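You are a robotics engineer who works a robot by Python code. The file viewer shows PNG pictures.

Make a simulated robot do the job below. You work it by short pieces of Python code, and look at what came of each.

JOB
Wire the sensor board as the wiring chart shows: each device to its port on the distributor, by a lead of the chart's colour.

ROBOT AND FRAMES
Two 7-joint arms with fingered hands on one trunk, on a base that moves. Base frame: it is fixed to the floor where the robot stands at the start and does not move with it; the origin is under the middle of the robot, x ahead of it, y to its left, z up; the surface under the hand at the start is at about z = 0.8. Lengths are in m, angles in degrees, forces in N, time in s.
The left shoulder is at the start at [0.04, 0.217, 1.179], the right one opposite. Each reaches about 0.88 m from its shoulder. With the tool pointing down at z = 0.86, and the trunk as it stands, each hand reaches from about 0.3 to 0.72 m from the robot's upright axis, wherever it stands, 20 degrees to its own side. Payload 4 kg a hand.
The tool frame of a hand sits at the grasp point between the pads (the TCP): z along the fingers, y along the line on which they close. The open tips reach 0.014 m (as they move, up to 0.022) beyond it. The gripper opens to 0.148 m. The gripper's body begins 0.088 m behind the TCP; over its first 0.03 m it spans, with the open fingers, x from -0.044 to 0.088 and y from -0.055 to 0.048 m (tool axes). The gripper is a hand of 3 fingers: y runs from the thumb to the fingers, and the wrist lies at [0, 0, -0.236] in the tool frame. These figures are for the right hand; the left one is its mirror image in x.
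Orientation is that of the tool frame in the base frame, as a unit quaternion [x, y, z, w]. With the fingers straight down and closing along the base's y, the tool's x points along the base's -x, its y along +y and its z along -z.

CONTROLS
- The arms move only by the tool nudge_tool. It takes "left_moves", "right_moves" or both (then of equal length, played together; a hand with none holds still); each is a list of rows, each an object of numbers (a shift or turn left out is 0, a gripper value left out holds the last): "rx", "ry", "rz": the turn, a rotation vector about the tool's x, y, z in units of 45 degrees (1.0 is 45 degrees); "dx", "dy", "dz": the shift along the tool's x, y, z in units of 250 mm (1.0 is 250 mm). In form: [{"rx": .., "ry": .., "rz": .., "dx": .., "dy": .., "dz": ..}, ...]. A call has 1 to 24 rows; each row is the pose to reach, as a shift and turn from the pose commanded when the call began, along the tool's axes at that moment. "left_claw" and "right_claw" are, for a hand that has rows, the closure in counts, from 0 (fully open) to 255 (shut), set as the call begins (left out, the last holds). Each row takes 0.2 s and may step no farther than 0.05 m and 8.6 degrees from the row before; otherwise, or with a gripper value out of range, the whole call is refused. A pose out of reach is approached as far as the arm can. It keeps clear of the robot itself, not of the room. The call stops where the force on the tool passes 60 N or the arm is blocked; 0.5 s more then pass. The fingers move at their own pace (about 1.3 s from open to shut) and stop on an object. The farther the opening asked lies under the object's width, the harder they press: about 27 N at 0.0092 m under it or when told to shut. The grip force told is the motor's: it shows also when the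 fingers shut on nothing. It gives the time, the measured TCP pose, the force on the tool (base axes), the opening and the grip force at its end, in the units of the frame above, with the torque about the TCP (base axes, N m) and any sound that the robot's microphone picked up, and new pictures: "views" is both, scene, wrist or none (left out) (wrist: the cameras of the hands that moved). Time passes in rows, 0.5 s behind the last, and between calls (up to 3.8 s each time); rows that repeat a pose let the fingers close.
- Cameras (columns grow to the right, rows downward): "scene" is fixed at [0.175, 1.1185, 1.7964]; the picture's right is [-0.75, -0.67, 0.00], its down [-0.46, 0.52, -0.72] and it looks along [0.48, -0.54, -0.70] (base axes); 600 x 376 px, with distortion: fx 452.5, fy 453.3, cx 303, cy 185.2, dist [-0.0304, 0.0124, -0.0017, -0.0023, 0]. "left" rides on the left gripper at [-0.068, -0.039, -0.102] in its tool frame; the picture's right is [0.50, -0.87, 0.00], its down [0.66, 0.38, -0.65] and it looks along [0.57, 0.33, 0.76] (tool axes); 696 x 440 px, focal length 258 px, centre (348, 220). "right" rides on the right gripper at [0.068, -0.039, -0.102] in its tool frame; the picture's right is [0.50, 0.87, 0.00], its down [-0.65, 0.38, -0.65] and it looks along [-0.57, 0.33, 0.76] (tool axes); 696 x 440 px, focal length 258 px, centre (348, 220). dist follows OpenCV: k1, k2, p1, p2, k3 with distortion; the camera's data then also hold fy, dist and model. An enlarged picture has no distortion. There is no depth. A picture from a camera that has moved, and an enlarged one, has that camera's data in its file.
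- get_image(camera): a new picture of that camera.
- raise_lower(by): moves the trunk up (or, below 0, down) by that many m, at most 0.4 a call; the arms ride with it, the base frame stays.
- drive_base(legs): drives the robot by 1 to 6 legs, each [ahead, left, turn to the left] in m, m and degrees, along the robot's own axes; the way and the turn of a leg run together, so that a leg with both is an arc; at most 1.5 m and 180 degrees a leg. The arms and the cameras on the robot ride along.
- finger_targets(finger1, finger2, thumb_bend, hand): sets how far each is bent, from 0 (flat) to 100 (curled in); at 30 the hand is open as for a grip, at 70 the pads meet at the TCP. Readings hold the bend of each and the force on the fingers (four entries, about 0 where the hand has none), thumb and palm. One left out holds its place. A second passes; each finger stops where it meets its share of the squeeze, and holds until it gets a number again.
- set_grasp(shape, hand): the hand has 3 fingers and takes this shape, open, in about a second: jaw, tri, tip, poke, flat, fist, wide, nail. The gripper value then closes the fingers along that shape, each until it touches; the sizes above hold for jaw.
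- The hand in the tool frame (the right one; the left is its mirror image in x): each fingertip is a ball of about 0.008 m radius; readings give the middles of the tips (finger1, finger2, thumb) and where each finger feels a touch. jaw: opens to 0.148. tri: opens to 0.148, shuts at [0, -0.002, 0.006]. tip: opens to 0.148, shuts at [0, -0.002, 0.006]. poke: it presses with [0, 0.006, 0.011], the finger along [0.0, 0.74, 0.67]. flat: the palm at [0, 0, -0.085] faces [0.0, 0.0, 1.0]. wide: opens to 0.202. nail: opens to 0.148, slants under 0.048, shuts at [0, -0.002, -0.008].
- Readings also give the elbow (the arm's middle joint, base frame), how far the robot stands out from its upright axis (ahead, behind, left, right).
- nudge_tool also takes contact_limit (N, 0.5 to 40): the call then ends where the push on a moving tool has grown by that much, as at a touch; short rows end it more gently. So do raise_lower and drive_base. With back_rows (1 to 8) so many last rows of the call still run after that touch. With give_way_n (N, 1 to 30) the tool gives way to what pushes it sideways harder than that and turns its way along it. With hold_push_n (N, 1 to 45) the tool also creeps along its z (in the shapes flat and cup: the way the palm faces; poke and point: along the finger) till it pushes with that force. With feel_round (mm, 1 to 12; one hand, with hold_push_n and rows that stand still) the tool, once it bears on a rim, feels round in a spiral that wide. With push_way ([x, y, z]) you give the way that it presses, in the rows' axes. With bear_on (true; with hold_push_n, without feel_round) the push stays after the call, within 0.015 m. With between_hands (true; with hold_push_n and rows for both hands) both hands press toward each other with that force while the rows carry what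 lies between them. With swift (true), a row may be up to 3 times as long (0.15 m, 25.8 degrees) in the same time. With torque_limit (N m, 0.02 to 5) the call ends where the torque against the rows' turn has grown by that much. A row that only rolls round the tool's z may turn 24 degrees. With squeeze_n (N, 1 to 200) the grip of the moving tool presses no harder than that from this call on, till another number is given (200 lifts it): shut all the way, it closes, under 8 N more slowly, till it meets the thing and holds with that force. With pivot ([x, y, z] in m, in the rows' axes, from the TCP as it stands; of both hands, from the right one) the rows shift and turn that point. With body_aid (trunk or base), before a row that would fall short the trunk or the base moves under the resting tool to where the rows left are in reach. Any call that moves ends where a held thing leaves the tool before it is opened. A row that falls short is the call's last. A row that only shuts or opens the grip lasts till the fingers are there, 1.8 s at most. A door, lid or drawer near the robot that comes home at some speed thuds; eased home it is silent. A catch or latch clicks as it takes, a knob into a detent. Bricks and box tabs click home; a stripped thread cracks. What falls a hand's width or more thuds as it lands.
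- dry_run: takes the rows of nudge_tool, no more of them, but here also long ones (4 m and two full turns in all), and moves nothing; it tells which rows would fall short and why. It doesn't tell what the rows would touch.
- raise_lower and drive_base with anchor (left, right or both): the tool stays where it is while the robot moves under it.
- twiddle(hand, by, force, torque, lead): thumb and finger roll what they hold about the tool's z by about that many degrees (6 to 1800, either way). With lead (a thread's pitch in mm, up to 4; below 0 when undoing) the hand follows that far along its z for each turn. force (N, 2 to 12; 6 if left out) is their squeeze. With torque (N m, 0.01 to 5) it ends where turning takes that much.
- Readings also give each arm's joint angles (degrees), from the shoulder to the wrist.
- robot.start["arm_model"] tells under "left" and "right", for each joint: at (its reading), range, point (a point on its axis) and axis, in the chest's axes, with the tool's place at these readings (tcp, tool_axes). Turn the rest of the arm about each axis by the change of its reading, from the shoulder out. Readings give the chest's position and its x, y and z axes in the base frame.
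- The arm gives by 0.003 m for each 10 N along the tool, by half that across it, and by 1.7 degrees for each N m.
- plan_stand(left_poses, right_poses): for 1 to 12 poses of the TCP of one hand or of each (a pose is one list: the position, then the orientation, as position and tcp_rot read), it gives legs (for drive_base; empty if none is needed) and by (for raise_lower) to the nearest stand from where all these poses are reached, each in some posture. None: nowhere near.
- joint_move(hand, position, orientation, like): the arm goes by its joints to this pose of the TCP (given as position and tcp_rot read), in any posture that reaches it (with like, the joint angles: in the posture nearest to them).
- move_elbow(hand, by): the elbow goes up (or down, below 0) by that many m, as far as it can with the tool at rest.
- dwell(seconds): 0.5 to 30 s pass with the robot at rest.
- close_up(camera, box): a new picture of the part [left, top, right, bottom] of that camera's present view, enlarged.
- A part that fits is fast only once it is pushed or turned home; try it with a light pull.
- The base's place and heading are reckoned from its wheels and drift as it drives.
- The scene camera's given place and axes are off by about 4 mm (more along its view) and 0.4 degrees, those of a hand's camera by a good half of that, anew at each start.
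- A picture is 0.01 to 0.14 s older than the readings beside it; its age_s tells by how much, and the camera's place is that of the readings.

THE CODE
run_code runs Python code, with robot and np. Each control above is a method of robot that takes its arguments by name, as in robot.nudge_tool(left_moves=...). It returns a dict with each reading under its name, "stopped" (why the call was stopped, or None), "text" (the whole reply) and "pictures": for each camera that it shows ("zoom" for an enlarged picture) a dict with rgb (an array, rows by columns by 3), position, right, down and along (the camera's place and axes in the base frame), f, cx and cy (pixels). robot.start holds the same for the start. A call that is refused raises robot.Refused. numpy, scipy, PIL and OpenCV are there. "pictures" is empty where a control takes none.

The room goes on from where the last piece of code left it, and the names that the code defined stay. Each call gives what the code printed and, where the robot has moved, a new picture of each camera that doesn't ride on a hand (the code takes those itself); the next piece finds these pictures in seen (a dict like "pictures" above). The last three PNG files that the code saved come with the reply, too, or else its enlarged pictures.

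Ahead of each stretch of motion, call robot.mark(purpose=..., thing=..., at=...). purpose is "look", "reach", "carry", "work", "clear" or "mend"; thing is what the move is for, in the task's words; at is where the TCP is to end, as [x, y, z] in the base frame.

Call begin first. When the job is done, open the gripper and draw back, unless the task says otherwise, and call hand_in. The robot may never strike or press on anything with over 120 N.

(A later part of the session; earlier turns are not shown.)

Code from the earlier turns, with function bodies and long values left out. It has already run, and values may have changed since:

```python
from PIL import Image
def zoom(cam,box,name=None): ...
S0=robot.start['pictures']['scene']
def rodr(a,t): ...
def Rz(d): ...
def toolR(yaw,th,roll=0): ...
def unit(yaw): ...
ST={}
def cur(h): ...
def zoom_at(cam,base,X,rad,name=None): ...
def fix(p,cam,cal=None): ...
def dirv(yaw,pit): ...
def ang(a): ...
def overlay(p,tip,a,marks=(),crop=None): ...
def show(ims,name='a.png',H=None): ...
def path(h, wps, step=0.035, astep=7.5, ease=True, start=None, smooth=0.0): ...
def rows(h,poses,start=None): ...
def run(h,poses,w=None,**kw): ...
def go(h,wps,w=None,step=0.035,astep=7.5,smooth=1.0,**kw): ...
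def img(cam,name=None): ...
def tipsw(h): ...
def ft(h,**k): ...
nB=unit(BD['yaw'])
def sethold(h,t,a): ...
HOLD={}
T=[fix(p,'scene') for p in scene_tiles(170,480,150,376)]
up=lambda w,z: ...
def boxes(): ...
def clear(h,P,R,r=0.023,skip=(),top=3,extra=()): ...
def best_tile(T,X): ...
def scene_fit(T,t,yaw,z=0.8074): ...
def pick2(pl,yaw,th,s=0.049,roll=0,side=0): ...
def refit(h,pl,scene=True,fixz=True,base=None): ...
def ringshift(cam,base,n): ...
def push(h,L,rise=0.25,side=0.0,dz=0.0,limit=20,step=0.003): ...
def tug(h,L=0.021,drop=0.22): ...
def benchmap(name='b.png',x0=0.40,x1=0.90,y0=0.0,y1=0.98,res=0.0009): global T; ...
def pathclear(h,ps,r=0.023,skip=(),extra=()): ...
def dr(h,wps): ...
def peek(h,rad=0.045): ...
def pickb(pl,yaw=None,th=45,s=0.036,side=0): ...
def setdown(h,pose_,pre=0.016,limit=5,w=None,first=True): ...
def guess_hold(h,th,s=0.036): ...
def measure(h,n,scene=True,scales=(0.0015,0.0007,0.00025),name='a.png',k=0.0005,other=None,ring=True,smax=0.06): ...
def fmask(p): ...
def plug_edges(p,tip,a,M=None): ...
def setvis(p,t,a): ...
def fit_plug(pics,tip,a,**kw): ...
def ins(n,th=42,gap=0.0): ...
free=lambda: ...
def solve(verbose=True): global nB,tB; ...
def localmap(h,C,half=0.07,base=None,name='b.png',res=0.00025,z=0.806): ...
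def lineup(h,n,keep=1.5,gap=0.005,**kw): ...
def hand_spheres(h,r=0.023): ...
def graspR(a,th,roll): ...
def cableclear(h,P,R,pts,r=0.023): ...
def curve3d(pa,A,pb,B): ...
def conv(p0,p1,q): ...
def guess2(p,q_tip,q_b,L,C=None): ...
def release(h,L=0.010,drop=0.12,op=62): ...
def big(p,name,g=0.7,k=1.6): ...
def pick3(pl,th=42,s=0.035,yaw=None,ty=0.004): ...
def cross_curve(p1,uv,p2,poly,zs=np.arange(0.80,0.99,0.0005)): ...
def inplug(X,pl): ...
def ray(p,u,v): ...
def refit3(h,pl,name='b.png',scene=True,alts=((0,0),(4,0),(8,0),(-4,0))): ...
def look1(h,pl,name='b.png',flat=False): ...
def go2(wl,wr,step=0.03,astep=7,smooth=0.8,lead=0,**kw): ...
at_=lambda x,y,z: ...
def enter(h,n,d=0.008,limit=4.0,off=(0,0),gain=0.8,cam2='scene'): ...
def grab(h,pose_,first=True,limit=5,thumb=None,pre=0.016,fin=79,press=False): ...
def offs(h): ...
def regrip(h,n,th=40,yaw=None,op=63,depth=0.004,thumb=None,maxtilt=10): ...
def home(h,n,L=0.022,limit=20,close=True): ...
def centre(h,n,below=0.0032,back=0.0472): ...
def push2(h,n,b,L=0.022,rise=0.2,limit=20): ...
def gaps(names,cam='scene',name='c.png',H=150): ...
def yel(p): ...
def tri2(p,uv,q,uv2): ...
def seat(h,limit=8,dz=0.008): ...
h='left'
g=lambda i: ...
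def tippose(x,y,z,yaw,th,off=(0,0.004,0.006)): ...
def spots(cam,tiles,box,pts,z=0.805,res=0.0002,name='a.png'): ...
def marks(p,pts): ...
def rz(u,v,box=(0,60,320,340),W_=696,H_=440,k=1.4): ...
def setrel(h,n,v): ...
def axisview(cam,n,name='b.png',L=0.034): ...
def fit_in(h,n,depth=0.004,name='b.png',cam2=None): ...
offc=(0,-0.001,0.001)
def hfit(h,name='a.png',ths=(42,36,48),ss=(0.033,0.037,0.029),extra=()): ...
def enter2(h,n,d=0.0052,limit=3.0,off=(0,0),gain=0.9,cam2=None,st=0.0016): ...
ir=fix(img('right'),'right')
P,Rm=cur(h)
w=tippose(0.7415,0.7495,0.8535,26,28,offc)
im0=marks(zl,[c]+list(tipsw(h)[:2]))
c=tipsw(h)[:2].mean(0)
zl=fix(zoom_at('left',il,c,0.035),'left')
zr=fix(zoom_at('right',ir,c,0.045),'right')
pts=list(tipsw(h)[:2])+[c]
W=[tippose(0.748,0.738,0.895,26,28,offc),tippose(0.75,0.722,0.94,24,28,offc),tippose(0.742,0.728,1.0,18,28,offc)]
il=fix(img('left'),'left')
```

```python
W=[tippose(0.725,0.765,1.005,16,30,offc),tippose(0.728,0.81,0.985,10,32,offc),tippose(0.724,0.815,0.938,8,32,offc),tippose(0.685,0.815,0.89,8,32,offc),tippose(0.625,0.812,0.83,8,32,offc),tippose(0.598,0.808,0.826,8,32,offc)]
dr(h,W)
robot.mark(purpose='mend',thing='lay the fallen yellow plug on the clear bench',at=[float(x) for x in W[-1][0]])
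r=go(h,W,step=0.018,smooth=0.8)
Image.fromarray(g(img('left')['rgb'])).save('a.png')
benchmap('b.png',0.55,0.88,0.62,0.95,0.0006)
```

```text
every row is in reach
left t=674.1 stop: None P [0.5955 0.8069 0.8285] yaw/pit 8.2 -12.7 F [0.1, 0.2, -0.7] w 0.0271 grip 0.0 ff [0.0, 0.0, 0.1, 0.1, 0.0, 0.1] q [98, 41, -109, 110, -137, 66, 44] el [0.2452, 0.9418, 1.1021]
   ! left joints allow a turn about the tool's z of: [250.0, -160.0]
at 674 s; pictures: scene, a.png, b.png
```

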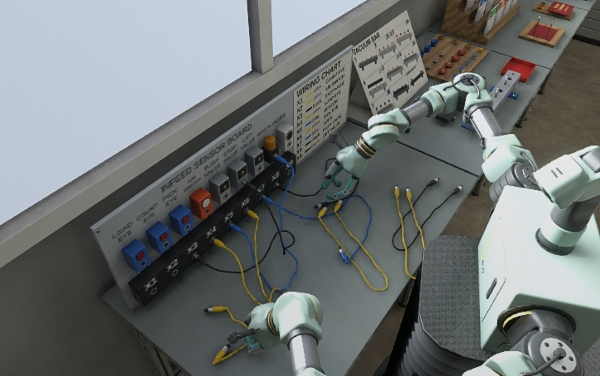

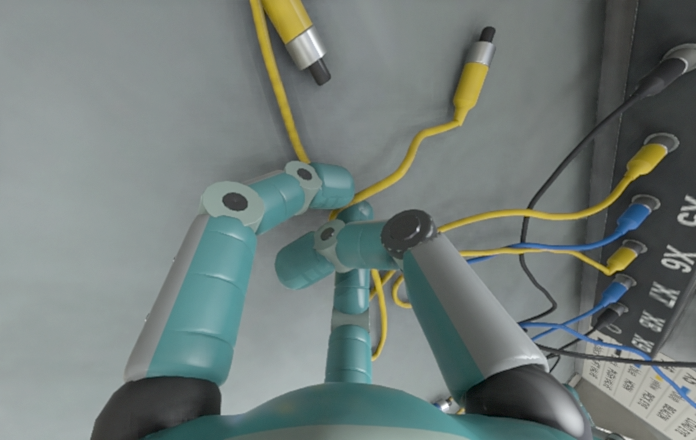

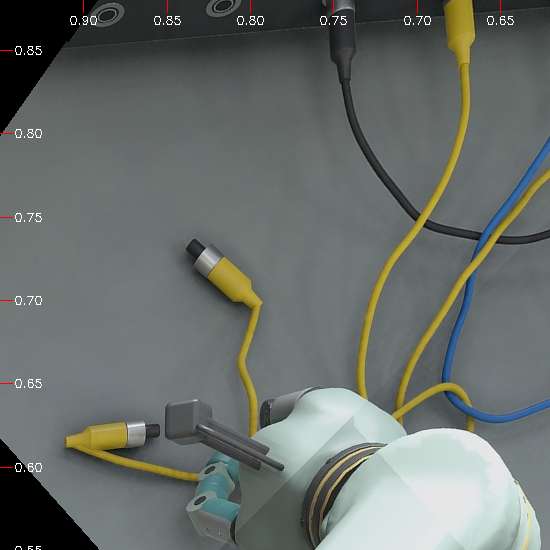

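```python
robot.mark(purpose='clear',thing='cord of the yellow lead from X6',at=[float(x) for x in cur(h)[0]])
ft(h,finger1=63,finger2=63)
benchmap('b.png',0.55,0.88,0.62,0.95,0.0006)
pl,im=scene_fit(T,(0.733,0.838),49)
pl,ims=refit(h,pl); show(ims,'a.png',H=300)
```

```text
left t=675.9 P [0.5976 0.8072 0.8278] F [-0.4, -0.5, -0.2] ff [0.0, 0.0, 0.0, 0.0, 0.0, 0.1] grip 0.1 tips [[-0.0176, 0.0101, 0.0061], [0.0184, 0.0092, 0.0059], [0.0004, 0.0254, -0.0285]] [63.0, 63.0, 94.0] z [0.8173 0.8179 0.8384] []
[0.7231 0.846  0.8074] 42.5 0.19
plug [0.7166 0.8507 0.8074] yaw 28.2 score 1.13 moved [-6.6  4.7  0. ]
at 676 s; pictures: scene, b.png, a.png
```

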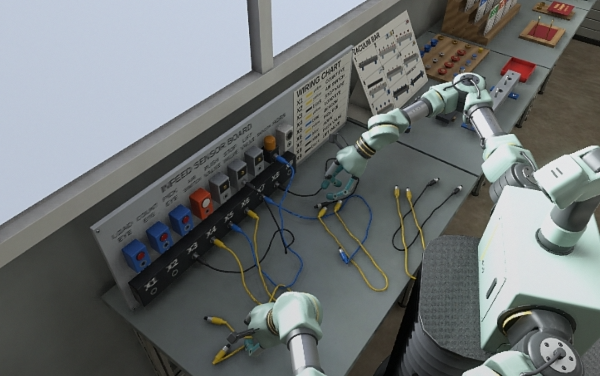

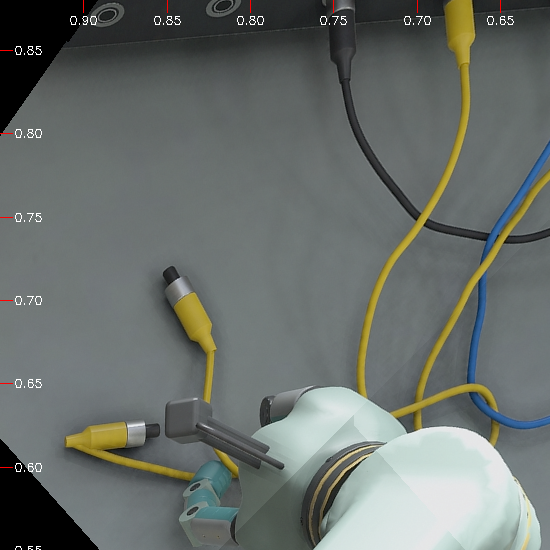

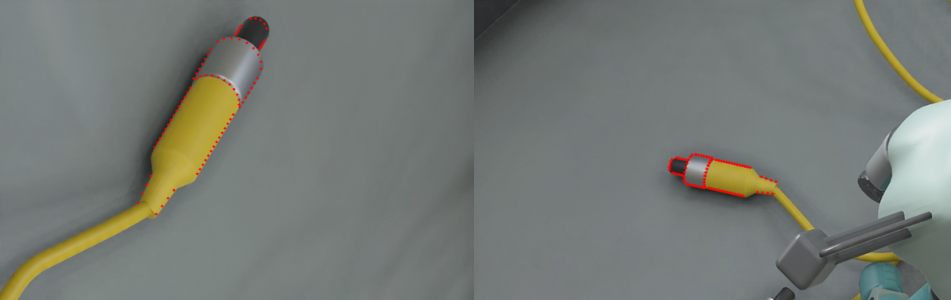

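```python
p3,im=scene_fit(T,(0.619,0.856),-87)
gp=pickb(pl,None,36,0.0535)
print(clear(h,*gp,extra=[('P3',p3)]))
P,Rm=cur(h)
W=[(P+[0.004,0.004,0.022],Rm),up(gp,0.030),up(gp,0.014)]
dr(h,W+[gp])
robot.mark(purpose='reach',thing='yellow plug of the lead from X6, by its boot',at=[float(x) for x in gp[0]])
go(h,W,step=0.022,smooth=0.6)
pl,ims=refit(h,pl,scene=False); show(ims+[g(img(h)['rgb'])],'a.png',H=400)
print([inplug(X,pl).tolist() for X in tipsw(h)[:2]])
```

```text
[0.6202 0.8559 0.8074] -82.7 0.58
['f11-P3 11', 'f11-bench 11', 'f21-bench 11']
every row is in reach
left t=678.0 stop: None P [0.6707 0.8275 0.8305] yaw/pit 28.4 -9.0 F [0.2, -0.2, 0.9] w 0.0266 grip 0.1 ff [0.1, 0.1, 0.0, 0.0, 0.0, 0.1] q [95, 29, -107, 95, -144, 75, 58] el [0.3138, 0.9008, 1.0919]
   ! left joints allow a turn about the tool's z of: [260.0, -130.0]
plug [0.6769 0.8294 0.8074] yaw -25.1 score 0.11 moved [-39.7 -21.3   0. ]
[[21.6, 2.4, 19.6], [-7.7, -18.5, 20.4]]
at 678 s; pictures: scene, a.png
```

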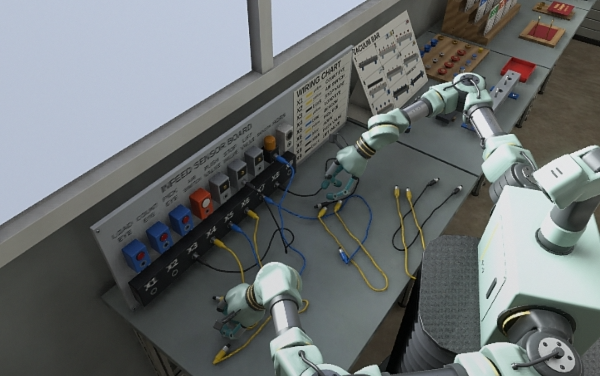

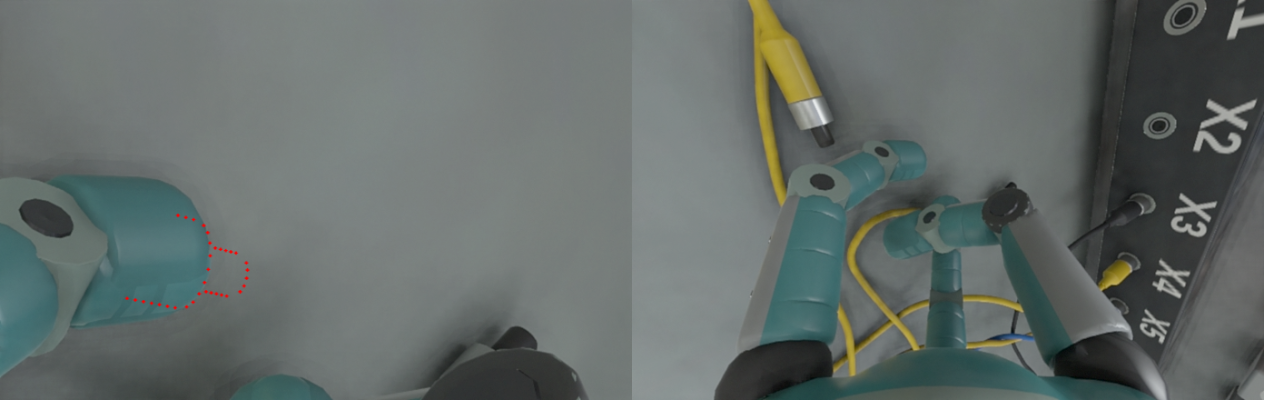

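```python
benchmap('b.png',0.58,0.85,0.68,0.92,0.0004)
il=fix(img(h),h); zl=fix(zoom(h,[290,130,470,270]),h); Image.fromarray(g(zl['rgb'])).save('a.png')
zr=fix(zoom_at('right',ir,np.array([0.71,0.80,0.81]),0.08),'right'); Image.fromarray(g(zr['rgb'])).save('c.png')
```

```text
at 678 s; pictures: b.png, a.png, c.png
```

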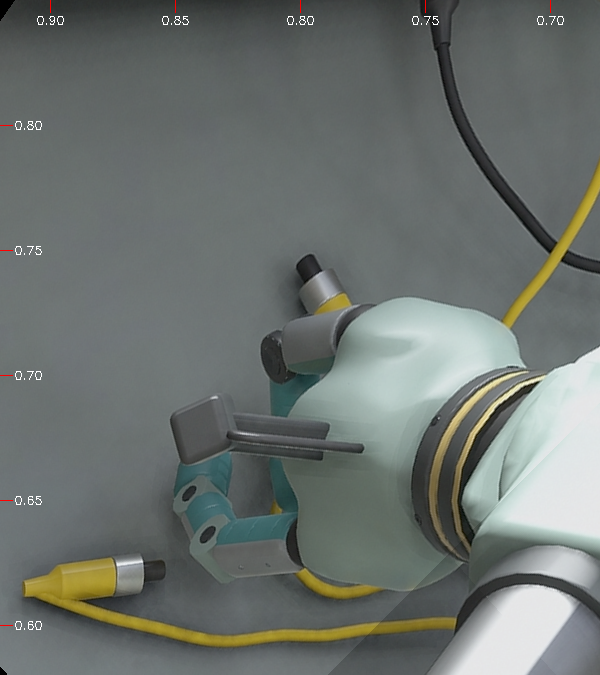

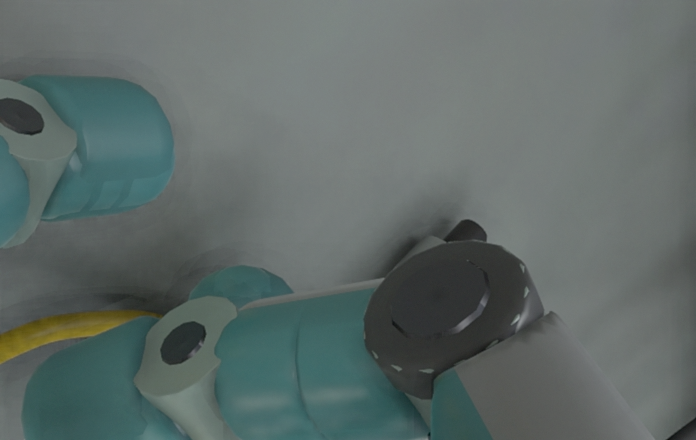

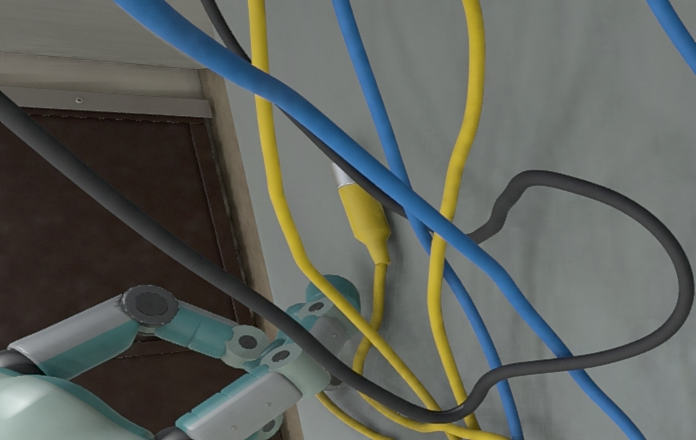

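```python
pl=(np.array([0.743,0.801,0.8074]),unit(28))
gp=pickb(pl,26,36,0.0535); P,Rm=cur(h)
W=[(P+[0.004,-0.012,0.008],Rm),up(gp,0.020),up(gp,0.014)]
robot.mark(purpose='reach',thing='yellow plug of the lead from X6, by its boot',at=[float(x) for x in gp[0]])
go(h,W,step=0.015,smooth=0.6)
pl,ims=refit(h,pl,scene=False); show(ims+[g(img(h)['rgb'])],'a.png',H=400)
print([inplug(X,pl).tolist() for X in tipsw(h)[:2]])
```

```text
left t=679.7 stop: None P [0.6984 0.7759 0.8331] yaw/pit 26.3 -9.2 F [-0.1, -0.4, 1.0] w 0.0263 grip 0.1 ff [0.1, 0.0, 0.1, 0.0, 0.0, 0.0] q [94, 21, -107, 90, -144, 76, 59] el [0.346, 0.8656, 1.0986]
   ! left joints allow a turn about the tool's z of: [260.0, -130.0]
plug [0.7437 0.8001 0.8074] yaw 28.6 score 0.61 moved [ 0.7 -0.9  0. ]
[[55.3, 18.2, 22.2], [56.1, -17.8, 22.9]]
at 680 s; pictures: scene, a.png
```

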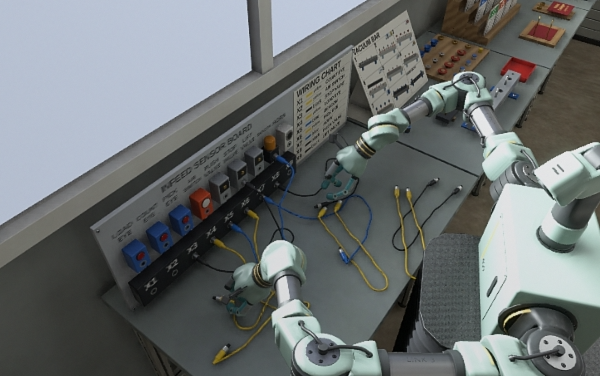

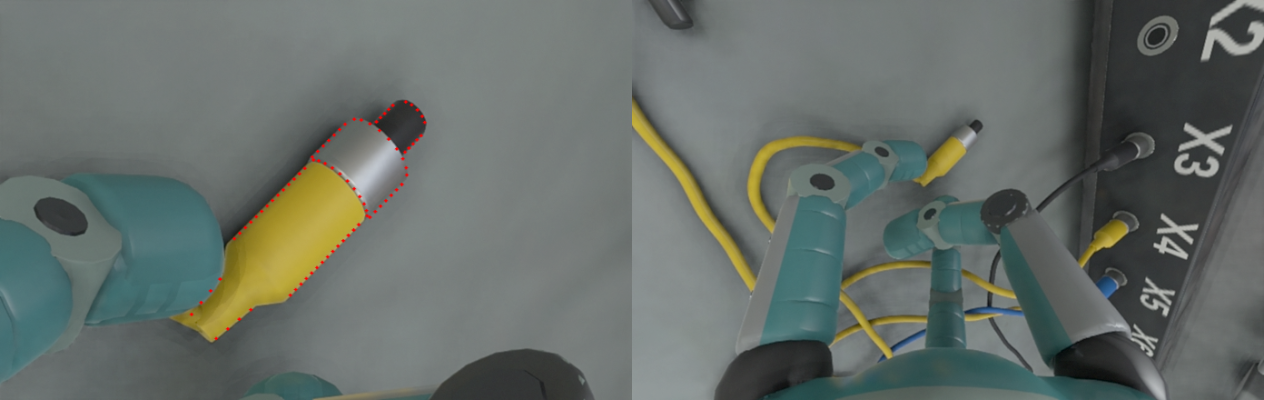

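```python
il=fix(img(h),h); zl=fix(zoom_at(h,il,pl[0]-0.06*pl[1],0.055),h)
lat=unit(ang(pl[1])[0]+90)
pts=[pl[0]-0.054*pl[1]+lat*s for s in (0.018,-0.018)]
m=spots('left',[zl],(0.63,0.76,0.73,0.85),pts,z=0.804,res=0.0002)
zs=fix(zoom_at('scene',fix(S0,'scene'),pl[0]-0.06*pl[1],0.07),'scene'); Image.fromarray(g(zs['rgb'])).save('b.png')
```

```text
at 680 s; pictures: a.png, b.png
```

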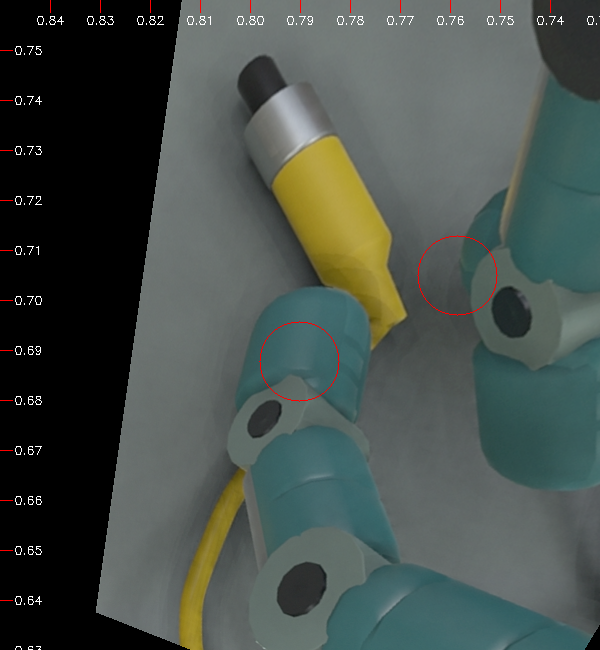

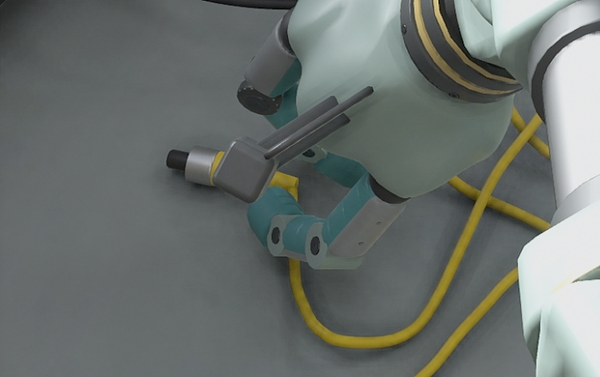

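```python
gp=pickb(pl,None,36,0.051)
r=setdown(h,gp,limit=5,first=False)
print([inplug(X,pl).tolist() for X in tipsw(h)[:2]])
z=tipsw(h)[:2,2]
if z.max()<0.8115:
    ft(h,finger1=70,finger2=70)
    print([inplug(X,pl).tolist() for X in tipsw(h)[:2]])
t,a=look1(h,pl,name='a.png')
```

```text
left t=681.8 stop: stopped in row 6 (left hand): the force on the tool changed by as much as was asked; the commanded pose now lies on the row's line, as far along as the tool got P [0.703  0.7791 0.8205] yaw/pit 28.1 -8.8 F [2.1, 1.3, 5.4] w 0.0256 grip 2.7 ff [2.7, 2.2, 0.0, 0.1, 0.1, 0.0] q [93, 20, -107, 89, -146, 76, 61] el [0.3528, 0.8665, 1.088]
   ! left_touch: [[-0.0142, 0.015, 0.0147], [0.0134, 0.0147, 0.0148], -]
   ! left joints allow a turn about the tool's z of: [260.0, -130.0]
   ! stopped in row 6 (left hand): the force on the tool changed by as much as was asked; the commanded pose now lies on the row's line, as far along as the tool got
   err [1.5 2.  2.5] [[-0.0163, 0.0126, 0.0065], [0.0182, 0.0119, 0.006], [0.0004, 0.0254, -0.0285]] [0.8078 0.8086 0.8285]
[[52.0, 17.4, 7.8], [52.0, -17.1, 8.6]]
left t=683.2 P [0.7015 0.7776 0.817 ] F [0.4, 0.9, -0.5] ff [1.2, 1.5, 0.0, 0.0, 0.1, 0.1] grip 1.3 tips [[-0.0096, -0.0003, 0.0083], [0.0093, 0.0005, 0.0079], [0.0004, 0.0254, -0.0285]] [68.0, 69.0, 97.0] z [0.8105 0.8103 0.825 ] ['left_touch: [[-0.0038, 0.0003, 0.0117], [0.0028, 0.0026, 0.0106], -]']
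[[42.6, 10.0, 10.5], [43.7, -8.9, 10.3]]
plug [0.7463 0.8077 0.8093] [34.8  1.9] score 0.57 tips(s,lat,h) [[47.7, 9.8, 10.5], [50.9, -8.9, 10.3]] axis h 8.2
at 683 s; pictures: scene, a.png
```

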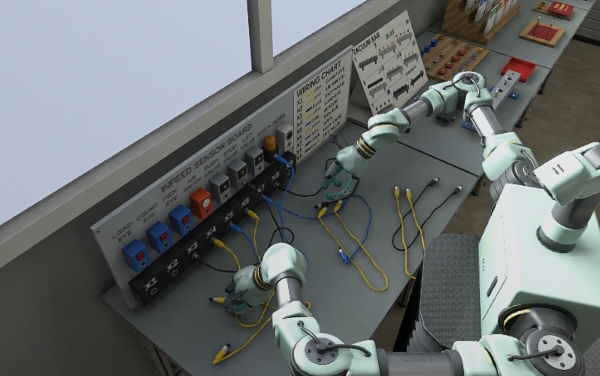

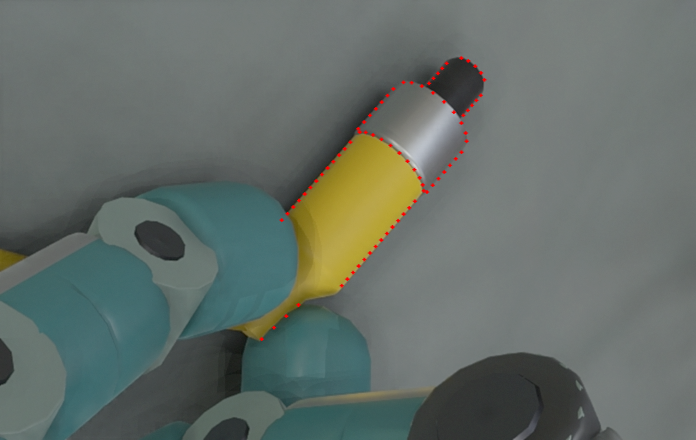

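```python
P,Rm=cur(h); run(h,[(P+[0,0,-0.003],Rm)]); print(tipsw(h)[:2,2],ST[h+'_fingertips'])
ft(h,finger1=80,finger2=80)
pl2=(t,a); t,a=look1(h,pl2,name='a.png'); sethold(h,t,a); offs(h); print('th',np.degrees(np.arcsin(HOLD[h][1][2])))
```

```text
left t=684.1 stop: None P [0.702  0.778  0.8174] yaw/pit 28.1 -8.8 F [-0.9, -0.4, 1.5] w 0.0318 grip 2.2 ff [2.5, 2.5, 0.0, 0.0, 0.1, 0.0] q [93, 20, -107, 89, -146, 76, 61] el [0.3541, 0.8634, 1.0833]
   ! left_touch: [[-0.0031, -0.0023, 0.0122], [0.0032, -0.0007, 0.0128], -]
   ! left joints allow a turn about the tool's z of: [260.0, -130.0]
[0.811  0.8111] [[-0.0095, -0.0017, 0.0092], [0.0086, -0.0009, 0.0085], [0.0004, 0.0254, -0.0285]]
left t=685.0 P [0.701  0.777  0.8164] F [0.2, 0.8, 3.0] ff [2.5, 4.5, 0.1, 0.0, 0.0, 0.0] grip 3.8 tips [[-0.0089, 0.0011, 0.0083], [0.0082, 0.0024, 0.008], [0.0001, 0.0242, -0.0314]] [68.0, 69.0, 96.0] z [0.8091 0.8085 0.8274] ['left_touch: [[-0.0042, 0.0019, 0.0112], [0.0038, 0.0025, 0.0123], -]']
plug [0.7479 0.8045 0.8166] [29.9 10.8] score 0.57 tips(s,lat,h) [[50.1, 8.3, 9.1], [51.8, -8.7, 8.5]] axis h 10.4
   s 51.5 tips above axis 1.8
th 25.46775902142436
at 685 s; pictures: scene, a.png
```

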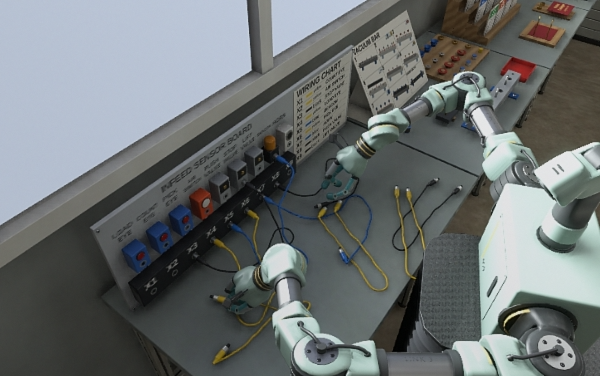

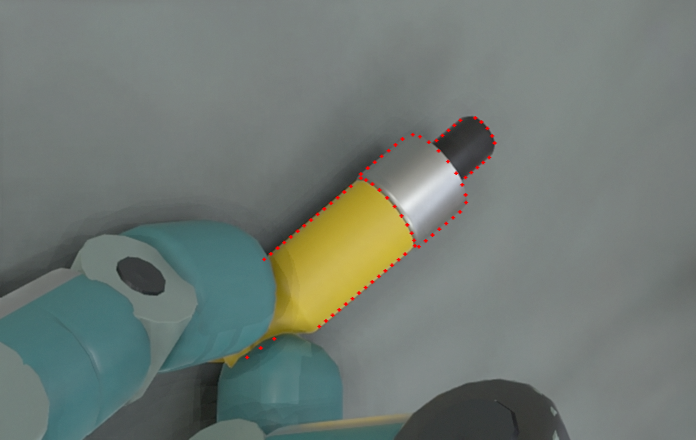

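```python
P,Rm=cur(h)
robot.mark(purpose='carry',thing='yellow plug from X6 (first lift)',at=[float(x) for x in P+[0,0,0.014]])
go(h,[(P+[0,0,0.014],Rm)],step=0.005)
print(ST[h+'_fingertips'],tipsw(h)[:2,2])
t,a=hfit(h,ths=(25,35,45),ss=(0.051,))
```

```text
left t=686.4 stop: stopped in row 4 (left hand): the held thing left the tool; the commanded pose is now the measured one P [0.7011 0.7789 0.8294] yaw/pit 28.1 -8.8 F [0.2, -0.4, 0.5] w 0.0265 grip 0.1 ff [0.0, 0.0, 0.0, 0.0, 0.1, 0.0] q [94, 20, -106, 89, -145, 77, 60] el [0.3526, 0.8655, 1.0929]
   ! left joints allow a turn about the tool's z of: [260.0, -130.0]
   ! stopped in row 4 (left hand): the held thing left the tool; the commanded pose is now the measured one
[[-0.0063, 0.0069, 0.007], [0.0068, 0.0058, 0.0069], [0.0, 0.024, -0.0307]] [0.8197 0.8204]
nose [0.7433 0.8057 0.8108] [30.6 -1. ] score 0.46 th 37   s 51.2 tips above axis 8.3
at 686 s; pictures: scene, a.png
```

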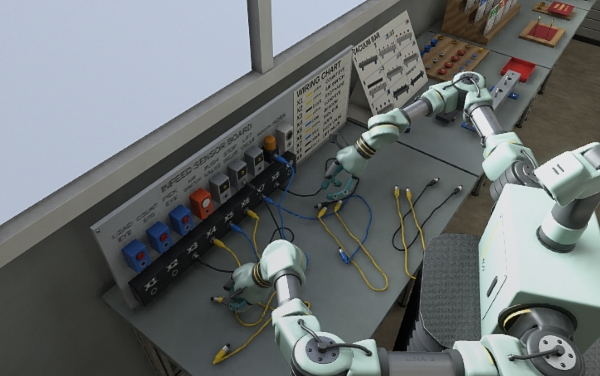

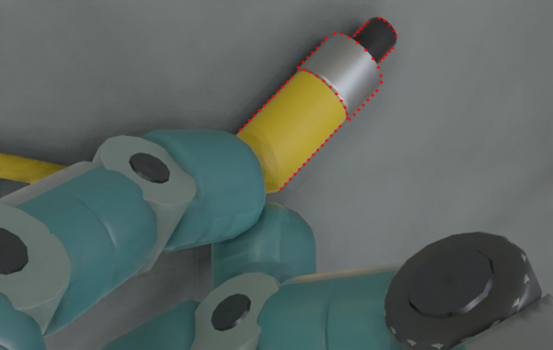

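```python
def hpose(C,psi,thL=42,thR=42,sL=0.039,sR=0.018):
    # C: nose position; plug along psi, level
    a=unit(psi); RL=toolR(psi,thL); RR=toolR(psi+180,thR); o=np.array([0,0.004,0.008])
    return (C-sL*a-RL@o,RL),(C-sR*a-RR@o,RR)
for C,psi in [((0.57,0.64,0.88),-80),((0.57,0.64,0.88),-65),((0.57,0.64,0.88),-50),((0.60,0.70,0.88),-80),((0.60,0.70,0.88),-95),((0.52,0.58,0.89),-70)]:
    wl,wr=hpose(np.array(C),psi)
    tl=robot.dry_run(left_moves=rows('left',[up(cur('left'),0.05),wl]))['text'].split('\n')[0]
    tr=robot.dry_run(right_moves=rows('right',[(np.array([0.60,0.42,0.93]),toolR(75,42)),wr]))['text'].split('\n')[0]
    sep=min(np.linalg.norm((wl[0]+wl[1]@c1)-(wr[0]+wr[1]@c2))-r1-r2 for _,c1,r1 in hand_spheres('left',0.014) for _,c2,r2 in hand_spheres('right',0.014))
    print(C,psi,'|',tl,'|',tr,'| sep %.4f'%sep)
print({k:ST[k] for k in ST if 'chest' in k or 'base' in k})
```

```text
(0.57, 0.64, 0.88) -80 | every row is in reach | every row is in reach | sep 0.0101
(0.57, 0.64, 0.88) -65 | every row is in reach | every row is in reach | sep 0.0101
(0.57, 0.64, 0.88) -50 | every row is in reach | every row is in reach | sep 0.0101
(0.6, 0.7, 0.88) -80 | every row is in reach | right hand would fall short: row 2 (row 2: the arm would meet the other arm; short by 0.009 m and 1.0 degrees; the last pose is in reach with the trunk moved by 0.05 m; with body_aid the robot looks for a place from which the rows are in reach) | sep 0.0101
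(0.6, 0.7, 0.88) -95 | every row is in reach | right hand would fall short: row 2 (row 2: the arm would meet the other arm; short by 0.011 m and 0.0 degrees; the last pose is in reach with the trunk moved by 0.05 m; with body_aid the robot looks for a place from which the rows are in reach) | sep 0.0101
(0.52, 0.58, 0.89) -70 | every row is in reach | every row is in reach | sep 0.0101
{'chest position': [0.1521, 0.4041, 1.0775], 'chest axes': [[0.8883, 0.4592, -0.0043], [-0.4592, 0.8883, 0.0014], [0.0045, 0.0008, 1.0]]}
at 686 s; pictures: scene
```

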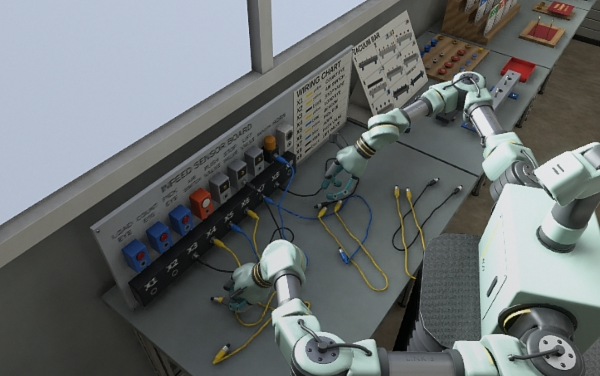

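```python
for C,psi,sL,sR in [((0.57,0.64,0.88),-55,0.039,0.018),((0.57,0.64,0.88),-55,0.052,0.018),((0.57,0.64,0.88),-70,0.039,0.018)]:
    wl,wr=hpose(np.array(C),psi,sL=sL,sR=sR); a=unit(psi)
    Lr=[up(cur('left'),0.05),wl,wl,wl]; Rr=[(np.array([0.62,0.38,0.93]),toolR(70,42)),(wr[0]+a*0.06+[0,0,0.03],wr[1]),(wr[0]+a*0.005+[0,0,0.012],wr[1]),wr]
    print(robot.dry_run(left_moves=rows('left',Lr),right_moves=rows('right',Rr))['text'])
```

```text
every row is in reach
left fingertips at the last pose, as now bent (base frame): [[0.552, 0.678, 0.878], [0.542, 0.67, 0.879], [0.525, 0.705, 0.894]]
right fingertips at the last pose, as now bent (base frame): [[0.58, 0.66, 0.876], [0.547, 0.637, 0.876], [0.585, 0.618, 0.895]]
every row is in reach
left fingertips at the last pose, as now bent (base frame): [[0.545, 0.689, 0.878], [0.535, 0.681, 0.879], [0.518, 0.715, 0.894]]
right fingertips at the last pose, as now bent (base frame): [[0.58, 0.66, 0.876], [0.547, 0.637, 0.876], [0.585, 0.618, 0.895]]
every row is in reach
left fingertips at the last pose, as now bent (base frame): [[0.563, 0.681, 0.878], [0.551, 0.676, 0.879], [0.543, 0.714, 0.894]]
right fingertips at the last pose, as now bent (base frame): [[0.585, 0.657, 0.876], [0.547, 0.643, 0.876], [0.579, 0.615, 0.895]]
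at 686 s; pictures: scene
```

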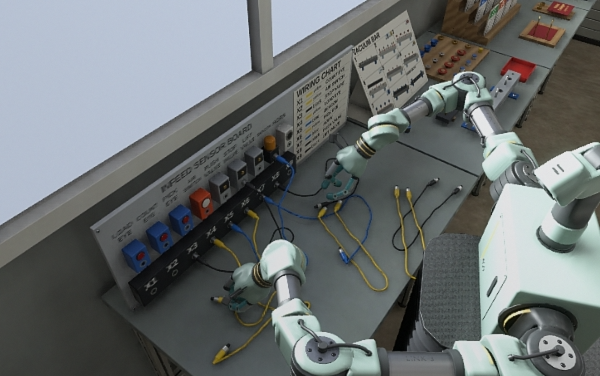

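```python
pl=(np.array([0.7455,0.8045,0.8074]),unit(30)); pl,ims=refit(h,pl,scene=False)
gp=pickb(pl,None,42,0.039)
robot.mark(purpose='reach',thing='yellow plug of the lead from X6, by its body',at=[float(x) for x in gp[0]])
go(h,[up(gp,0.018)],step=0.01,astep=5)
ft(h,finger1=62,finger2=62)
pl,ims=refit(h,pl,scene=False); show(ims,'a.png',H=350)
print([inplug(X,pl).tolist() for X in tipsw(h)[:2]])
```

```text
plug [0.7461 0.8052 0.8074] yaw 31.2 score 0.57 moved [0.6 0.7 0. ]
left t=687.5 stop: None P [0.715  0.7861 0.8367] yaw/pit 31.1 -3.2 F [-0.5, -0.7, 0.1] w 0.0256 grip 0.1 ff [0.0, 0.0, 0.1, 0.1, 0.0, 0.0] q [94, 19, -108, 89, -153, 78, 66] el [0.357, 0.8595, 1.0903]
   ! left joints allow a turn about the tool's z of: [270.0, -120.0]
left t=688.7 P [0.715  0.7861 0.8366] F [-0.9, -0.1, -0.3] ff [0.0, 0.1, 0.0, 0.0, 0.0, 0.0] grip 0.0 tips [[-0.0202, 0.0112, 0.0065], [0.02, 0.0116, 0.0056], [0.0001, 0.0252, -0.0282]] [62.0, 62.0, 94.0] z [0.8243 0.8247 0.8408] []
plug [0.7468 0.8064 0.8074] yaw 31.5 score 0.55 moved [0.7 1.2 0. ]
[[41.6, 19.6, 24.3], [42.7, -20.6, 24.7]]
at 689 s; pictures: scene, a.png
```

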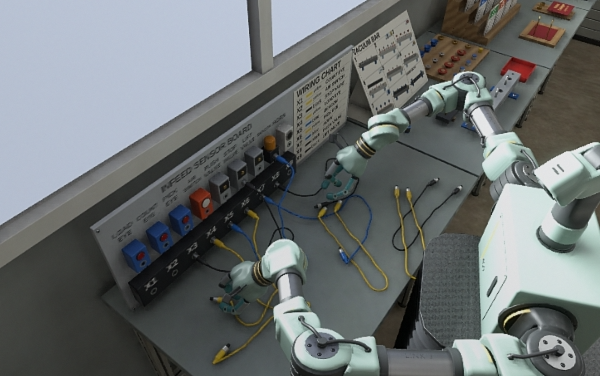

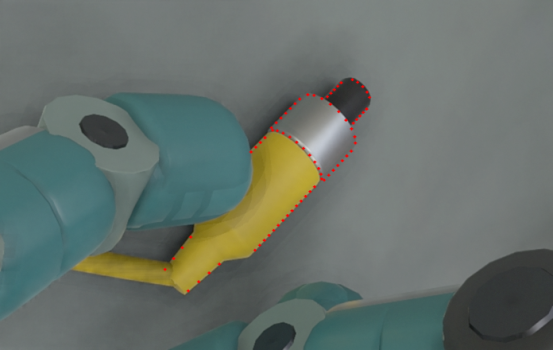

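```python
gp=pickb(pl,None,42,0.0395)
ok=grab(h,gp,first=False,fin=81); print(ok)
if ok:
    seat(h); t,a=hfit(h,ss=(0.037,0.033,0.040))
```

```text
left t=691.0 stop: stopped in row 7 (left hand): the force on the tool changed by as much as was asked; the commanded pose now lies on the row's line, as far along as the tool got P [0.7163 0.7865 0.8227] yaw/pit 31.7 -2.3 F [1.1, 1.4, 6.6] w 0.0251 grip 3.7 ff [3.0, 4.0, 0.1, 0.0, 0.1, 0.0] q [92, 19, -108, 88, -155, 78, 68] el [0.3595, 0.8582, 1.0793]
   ! left_touch: [[-0.0157, 0.0173, 0.0146], [0.016, 0.0153, 0.0159], -]
   ! left joints allow a turn about the tool's z of: [270.0, -110.0]
   ! stopped in row 7 (left hand): the force on the tool changed by as much as was asked; the commanded pose now lies on the row's line, as far along as the tool got
   err [ 1.6 -0.2  4.5] [[-0.0196, 0.0126, 0.0069], [0.0191, 0.0132, 0.006], [-0.0004, 0.0238, -0.0283]] [0.8091 0.8093 0.8274]
left t=691.9 P [0.7136 0.7864 0.8207] F [-0.8, -0.3, 3.8] ff [2.1, 2.0, 0.1, 0.0, 0.0, 0.1] grip 2.3 tips [[-0.0144, 0.0055, 0.0091], [0.015, 0.006, 0.0097], [-0.0004, 0.0238, -0.0283]] [64.0, 65.0, 95.0] z [0.8103 0.8095 0.8257] ['left_touch: [[-0.0111, 0.0092, 0.0165], [0.0113, 0.0094, 0.0157], -]']
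left t=693.3 P [0.7149 0.7853 0.8184] F [0.4, 0.5, -0.5] ff [7.4, 7.4, 0.0, 0.0, 0.0, 0.1] grip 7.8 tips [[-0.0136, 0.0026, 0.0071], [0.0123, 0.0027, 0.0075], [-0.0004, 0.0238, -0.0283]] [67.0, 67.0, 95.0] z [0.8114 0.811  0.8234] ['left_touch: [[-0.007, 0.0035, 0.007], [0.0079, 0.0022, 0.0074], -]']
True
left t=694.3 stop: None P [0.7151 0.7858 0.8158] yaw/pit 31.5 -2.7 F [-1.4, -0.3, 3.9] w 0.0277 grip 8.6 ff [9.2, 8.8, 0.1, 0.0, 0.1, 0.1] q [91, 19, -108, 88, -155, 78, 68] el [0.355, 0.8575, 1.078]
   ! left_touch: [[-0.008, 0.0028, 0.0083], [0.0074, 0.0035, 0.0083], -]
   ! left joints allow a turn about the tool's z of: [270.0, -110.0]
    [[-0.0136, 0.0026, 0.0071], [0.0123, 0.0027, 0.0075]] [0.8088 0.8085]
nose [0.7486 0.8087 0.81  ] [33.5  2.3] score 0.53 th 40   s 37.6 tips above axis 0.2
at 694 s; pictures: scene, a.png
```

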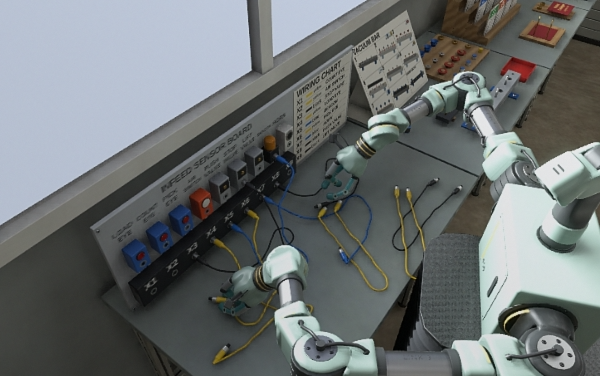

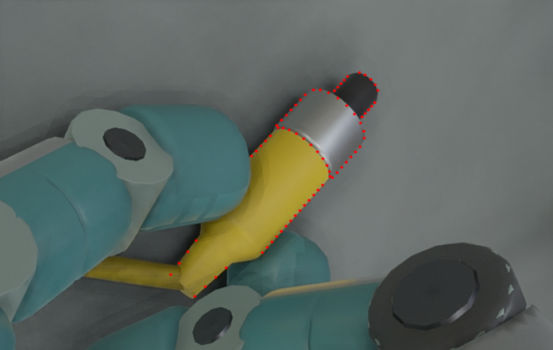

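```python
def holdpose(h,C,psi,pitch=0,R0=None):
    tt,at=HOLD[h]; Rm=cur(h)[1] if R0 is None else R0; a=Rm@at
    Rn=Rz(psi-ang(a)[0])@Rm; a=Rn@at; b=dirv(psi,pitch); ax=np.cross(a,b); s=np.linalg.norm(ax)
    if s>1e-9: Rn=rodr(ax/s,np.arctan2(s,a@b))@Rn
    return np.array(C)-Rn@tt,Rn
C=np.array([0.575,0.655,0.875]); psi=-60; a=unit(psi)
P,Rm=cur('left'); wl=holdpose('left',C,psi)
WL=[(P+[-0.004,0,0.03],Rm),(P+[-0.05,0,0.065],Rz(-25)@Rm),wl]
RR=toolR(psi+180,42); wr=(C-0.017*a-RR@np.array([0,0.005,0.007]),RR)
WR=[(np.array([0.67,0.375,0.91]),toolR(72,42)),(np.array([0.615,0.50,0.915]),toolR(100,42)),(wr[0]+a*0.04+[0,0,0.012],RR)]
go2(WL,WR,step=0.022,astep=6.5,test=True)
print(robot.dry_run(left_moves=rows('left',WL),right_moves=rows('right',WR))['text'].split('\n')[0])
robot.mark(purpose='carry',thing='yellow plug from X6 to the right hand, to change the grip to its boot',at=[float(x) for x in wl[0]])
go2(WL,WR,step=0.022,astep=6.5)
Image.fromarray(g(img('left')['rgb'])).save('b.png'); Image.fromarray(g(img('right')['rgb'])).save('c.png')
t,a=hfit('left',ss=(0.037,))
```

```text
rows 18 hands apart 0.051 [('f11-bench', 19), ('f21-bench', 19)] [('f11-bench', 73), ('f21-bench', 74)]
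every row is in reach
rows 18 hands apart 0.051 [('f11-bench', 19), ('f21-bench', 19)] [('f11-bench', 73), ('f21-bench', 74)]
left t=699.4 stop: None P [0.5544 0.6907 0.8809] yaw/pit -62.0 -4.9 F [0.1, 0.6, -0.1] w 0.0276 grip 7.7 ff [7.6, 7.6, 0.0, 0.0, 0.0, 0.0] q [96, 43, -101, 104, -79, 57, -54] el [0.231, 0.9494, 1.0985]
right t=699.4 stop: None P [0.5885 0.6337 0.896 ] yaw/pit 119.8 -2.8 F [-0.2, -0.9, 0.0] w 0.0314 grip 0.0 ff [0.0, 0.0, 0.0, 0.0, 0.0, 0.1] q [98, 33, -104, 100, -72, 51, -53] el [0.6494, 0.2181, 1.1168]
   ! left_touch: [[-0.0063, 0.0029, 0.0066], [0.0078, 0.0035, 0.0074], -]
   ! left joints allow a turn about the tool's z of: [110.0, -260.0]
   ! right joints allow a turn about the tool's z of: [270.0, -120.0]
nose [0.5726 0.6535 0.8707] [-61.6  -2. ] score 0.55 th 42   s 38.8 tips above axis 1.5
at 699 s; pictures: scene, b.png, c.png, a.png
```

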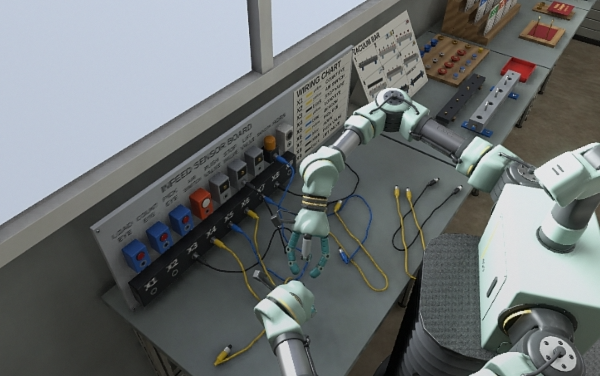

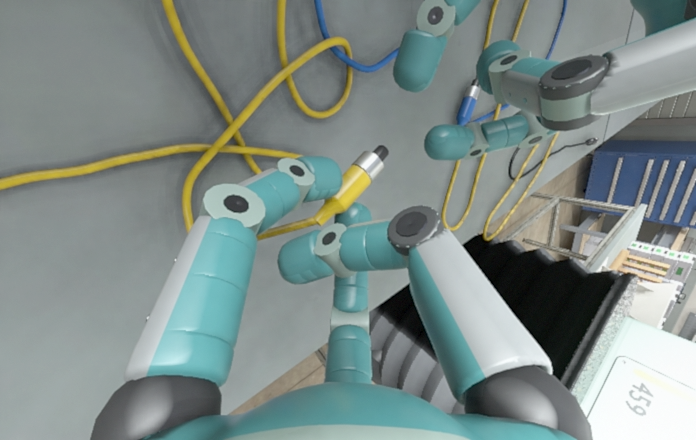

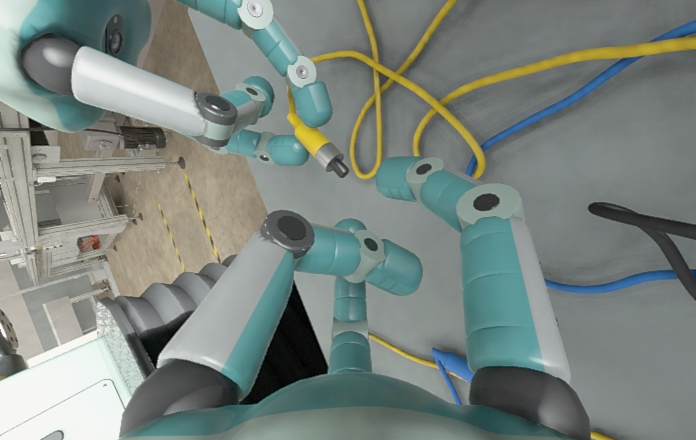

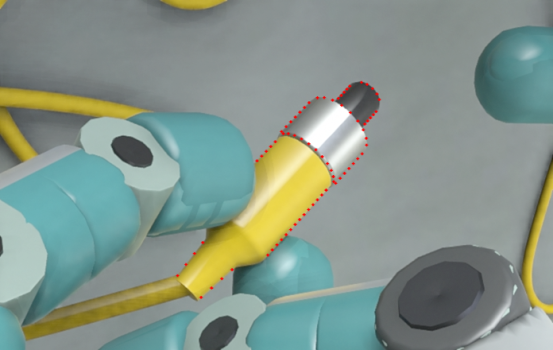

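```python
def fit2(pl,name='a.png',scales=(0.0015,0.0007,0.00025),cams=('left','right'),verbose=True):
    t0,a0=pl; pics=[fix(zoom_at(c,fix(img(c),c),t0-0.025*a0,0.038),c) for c in cams]; best=None; y,p_=ang(a0)
    for ds,dy,dp in ((0,0,0),(0.003,0,0),(-0.003,0,0),(0,0,6),(0,0,-6)):
        a1=dirv(y+dy,p_+dp); o=fit_plug(pics,t0-0.03*a0+(0.03+ds)*a1,a1,flat=False,scales=scales)
        if best is None or o[2]>best[2]: best=o
    t,a,s=best
    if verbose:
        print('plug',np.round(t,4),np.round(ang(a),1),'score %.2f'%s)
        for c in ('left','right'): print('  ',c,'tips (s,lat,up)',[plugco(X,(t,a)) for X in tipsw(c)[:2]])
    if name: show([overlay(p,t,a) for p in pics],name,H=330)
    return t,a
def plugco(X,pl):
    t,a=pl; l=unit(ang(a)[0]+90); u=np.cross(a,l); d=X-t; return np.round(1000*np.array([-d@a,d@l,d@u]),1).tolist()
pl=fit2((t,a))
t,a=pl; y=ang(a)[0]; RR=toolR(y+180,42); wr=(t-0.0155*a+[0,0,-0.0005]-RR@np.array([0,0.0055,0.007]),RR)
sep=min(np.linalg.norm((cur('left')[0]+cur('left')[1]@c1)-(wr[0]+wr[1]@c2))-r1-r2 for _,c1,r1 in hand_spheres('left',0.014) for _,c2,r2 in hand_spheres('right',0.014)); print('sep',sep)
robot.mark(purpose='reach',thing='ring of the yellow plug, to hold it for the left hand',at=[float(x) for x in wr[0]])
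go('right',[(wr[0]+a*0.012+[0,0,0.004],RR),wr],step=0.012,smooth=0.5)
pl=fit2(pl,'b.png')
```

```text
plug [0.5727 0.6531 0.8703] [-61.  -1.] score 0.83
   left tips (s,lat,up) [[39.0, 15.7, 2.8], [39.3, -10.2, 2.6]]
   right tips (s,lat,up) [[-28.8, 24.3, 13.6], [-29.4, -15.7, 14.1]]
sep 0.011500168731917492
right t=701.0 stop: None P [0.5652 0.6654 0.8776] yaw/pit 119.2 -3.1 F [-0.9, -1.1, -0.8] w 0.0314 grip 0.0 ff [0.0, 0.0, 0.1, 0.0, 0.0, 0.1] q [98, 28, -105, 101, -76, 46, -45] el [0.6487, 0.2486, 1.1152]
   ! left_touch: [[-0.0073, 0.0031, 0.0067], [0.0085, 0.0028, 0.0069], -]
   ! right joints allow a turn about the tool's z of: [280.0, -120.0]
plug [0.5729 0.6535 0.8705] [-60.8  -1. ] score 0.98
   left tips (s,lat,up) [[38.8, 15.5, 2.7], [39.1, -10.4, 2.4]]
   right tips (s,lat,up) [[9.3, 19.1, -5.4], [9.2, -20.9, -5.3]]
at 701 s; pictures: scene, a.png, b.png
```

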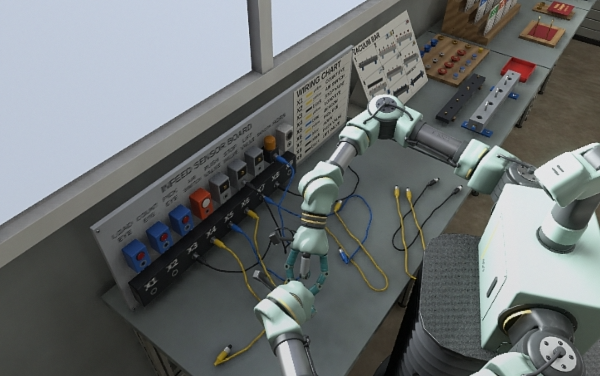

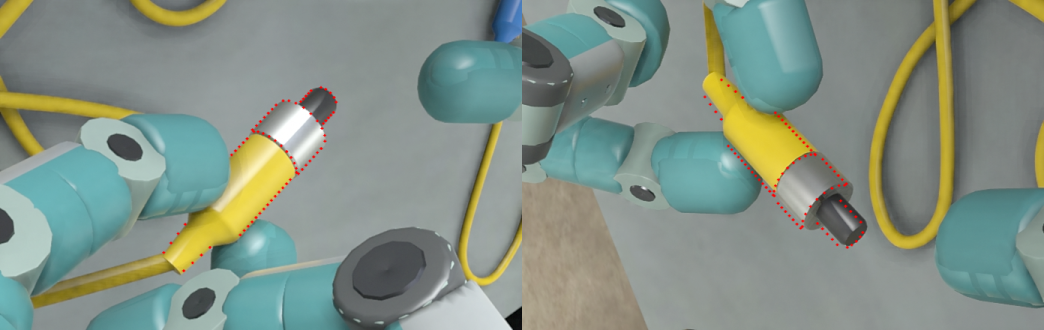

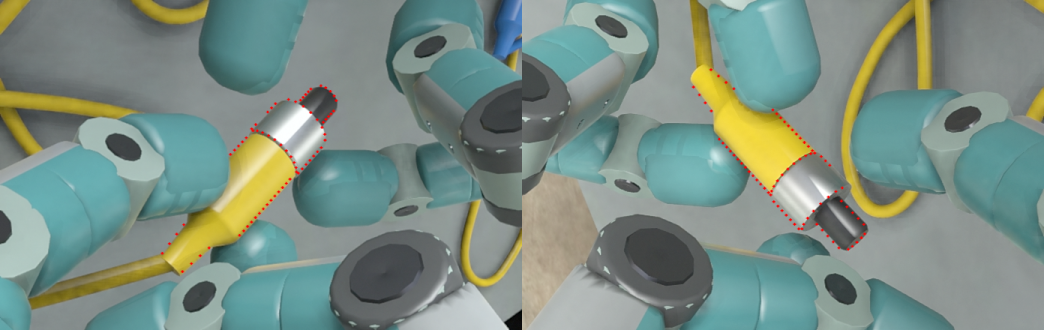

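```python
P,Rm=cur('right'); t,a=pl; l=unit(ang(a)[0]+90)
run('right',[(P+l*0.0025-a*0.0015+[0,0,0.0018],Rm)])
ft('right',finger1=80,finger2=80); print(ST['left_finger forces'],ST['left_force'])
pl=fit2(pl)
```

```text
right t=701.7 stop: None P [0.5662 0.6682 0.8801] yaw/pit 119.4 -2.9 F [-1.4, 0.1, -0.1] w 0.0314 grip 0.2 ff [0.1, 0.1, 0.0, 0.0, 0.0, 0.1] q [98, 28, -105, 100, -76, 46, -45] el [0.6473, 0.2515, 1.1176]
   ! left_touch: [[-0.0073, 0.0033, 0.0066], [0.0077, 0.0033, 0.0074], -]
   ! right joints allow a turn about the tool's z of: [280.0, -120.0]
right t=702.9 P [0.5664 0.6686 0.8784] F [0.3, -1.9, -0.8] ff [10.4, 11.1, 0.1, 0.0, 0.0, 0.0] grip 10.9 tips [[0.0125, 0.0041, 0.0031], [-0.0133, 0.0043, 0.0033], [0.001, 0.0261, -0.0351]] [69.0, 68.0, 100.0] z [0.8734 0.873  0.8871] ['left_touch: [[-0.0074, 0.0029, 0.0068], [0.0083, 0.0035, 0.0068], -]', 'right_touch: [[0.0071, 0.0041, 0.0034], [-0.0086, 0.0044, 0.0032], -]']
[8.2, 7.4, 0.0, 0.1, 0.0, 0.0] [-0.1, 1.3, 1.9]
plug [0.5736 0.6551 0.8787] [-59.1  10.2] score 0.83
   left tips (s,lat,up) [[38.1, 14.3, 2.5], [39.2, -11.5, 2.4]]
   right tips (s,lat,up) [[14.6, 13.3, -2.7], [15.4, -12.5, -3.1]]
at 703 s; pictures: scene, a.png
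```

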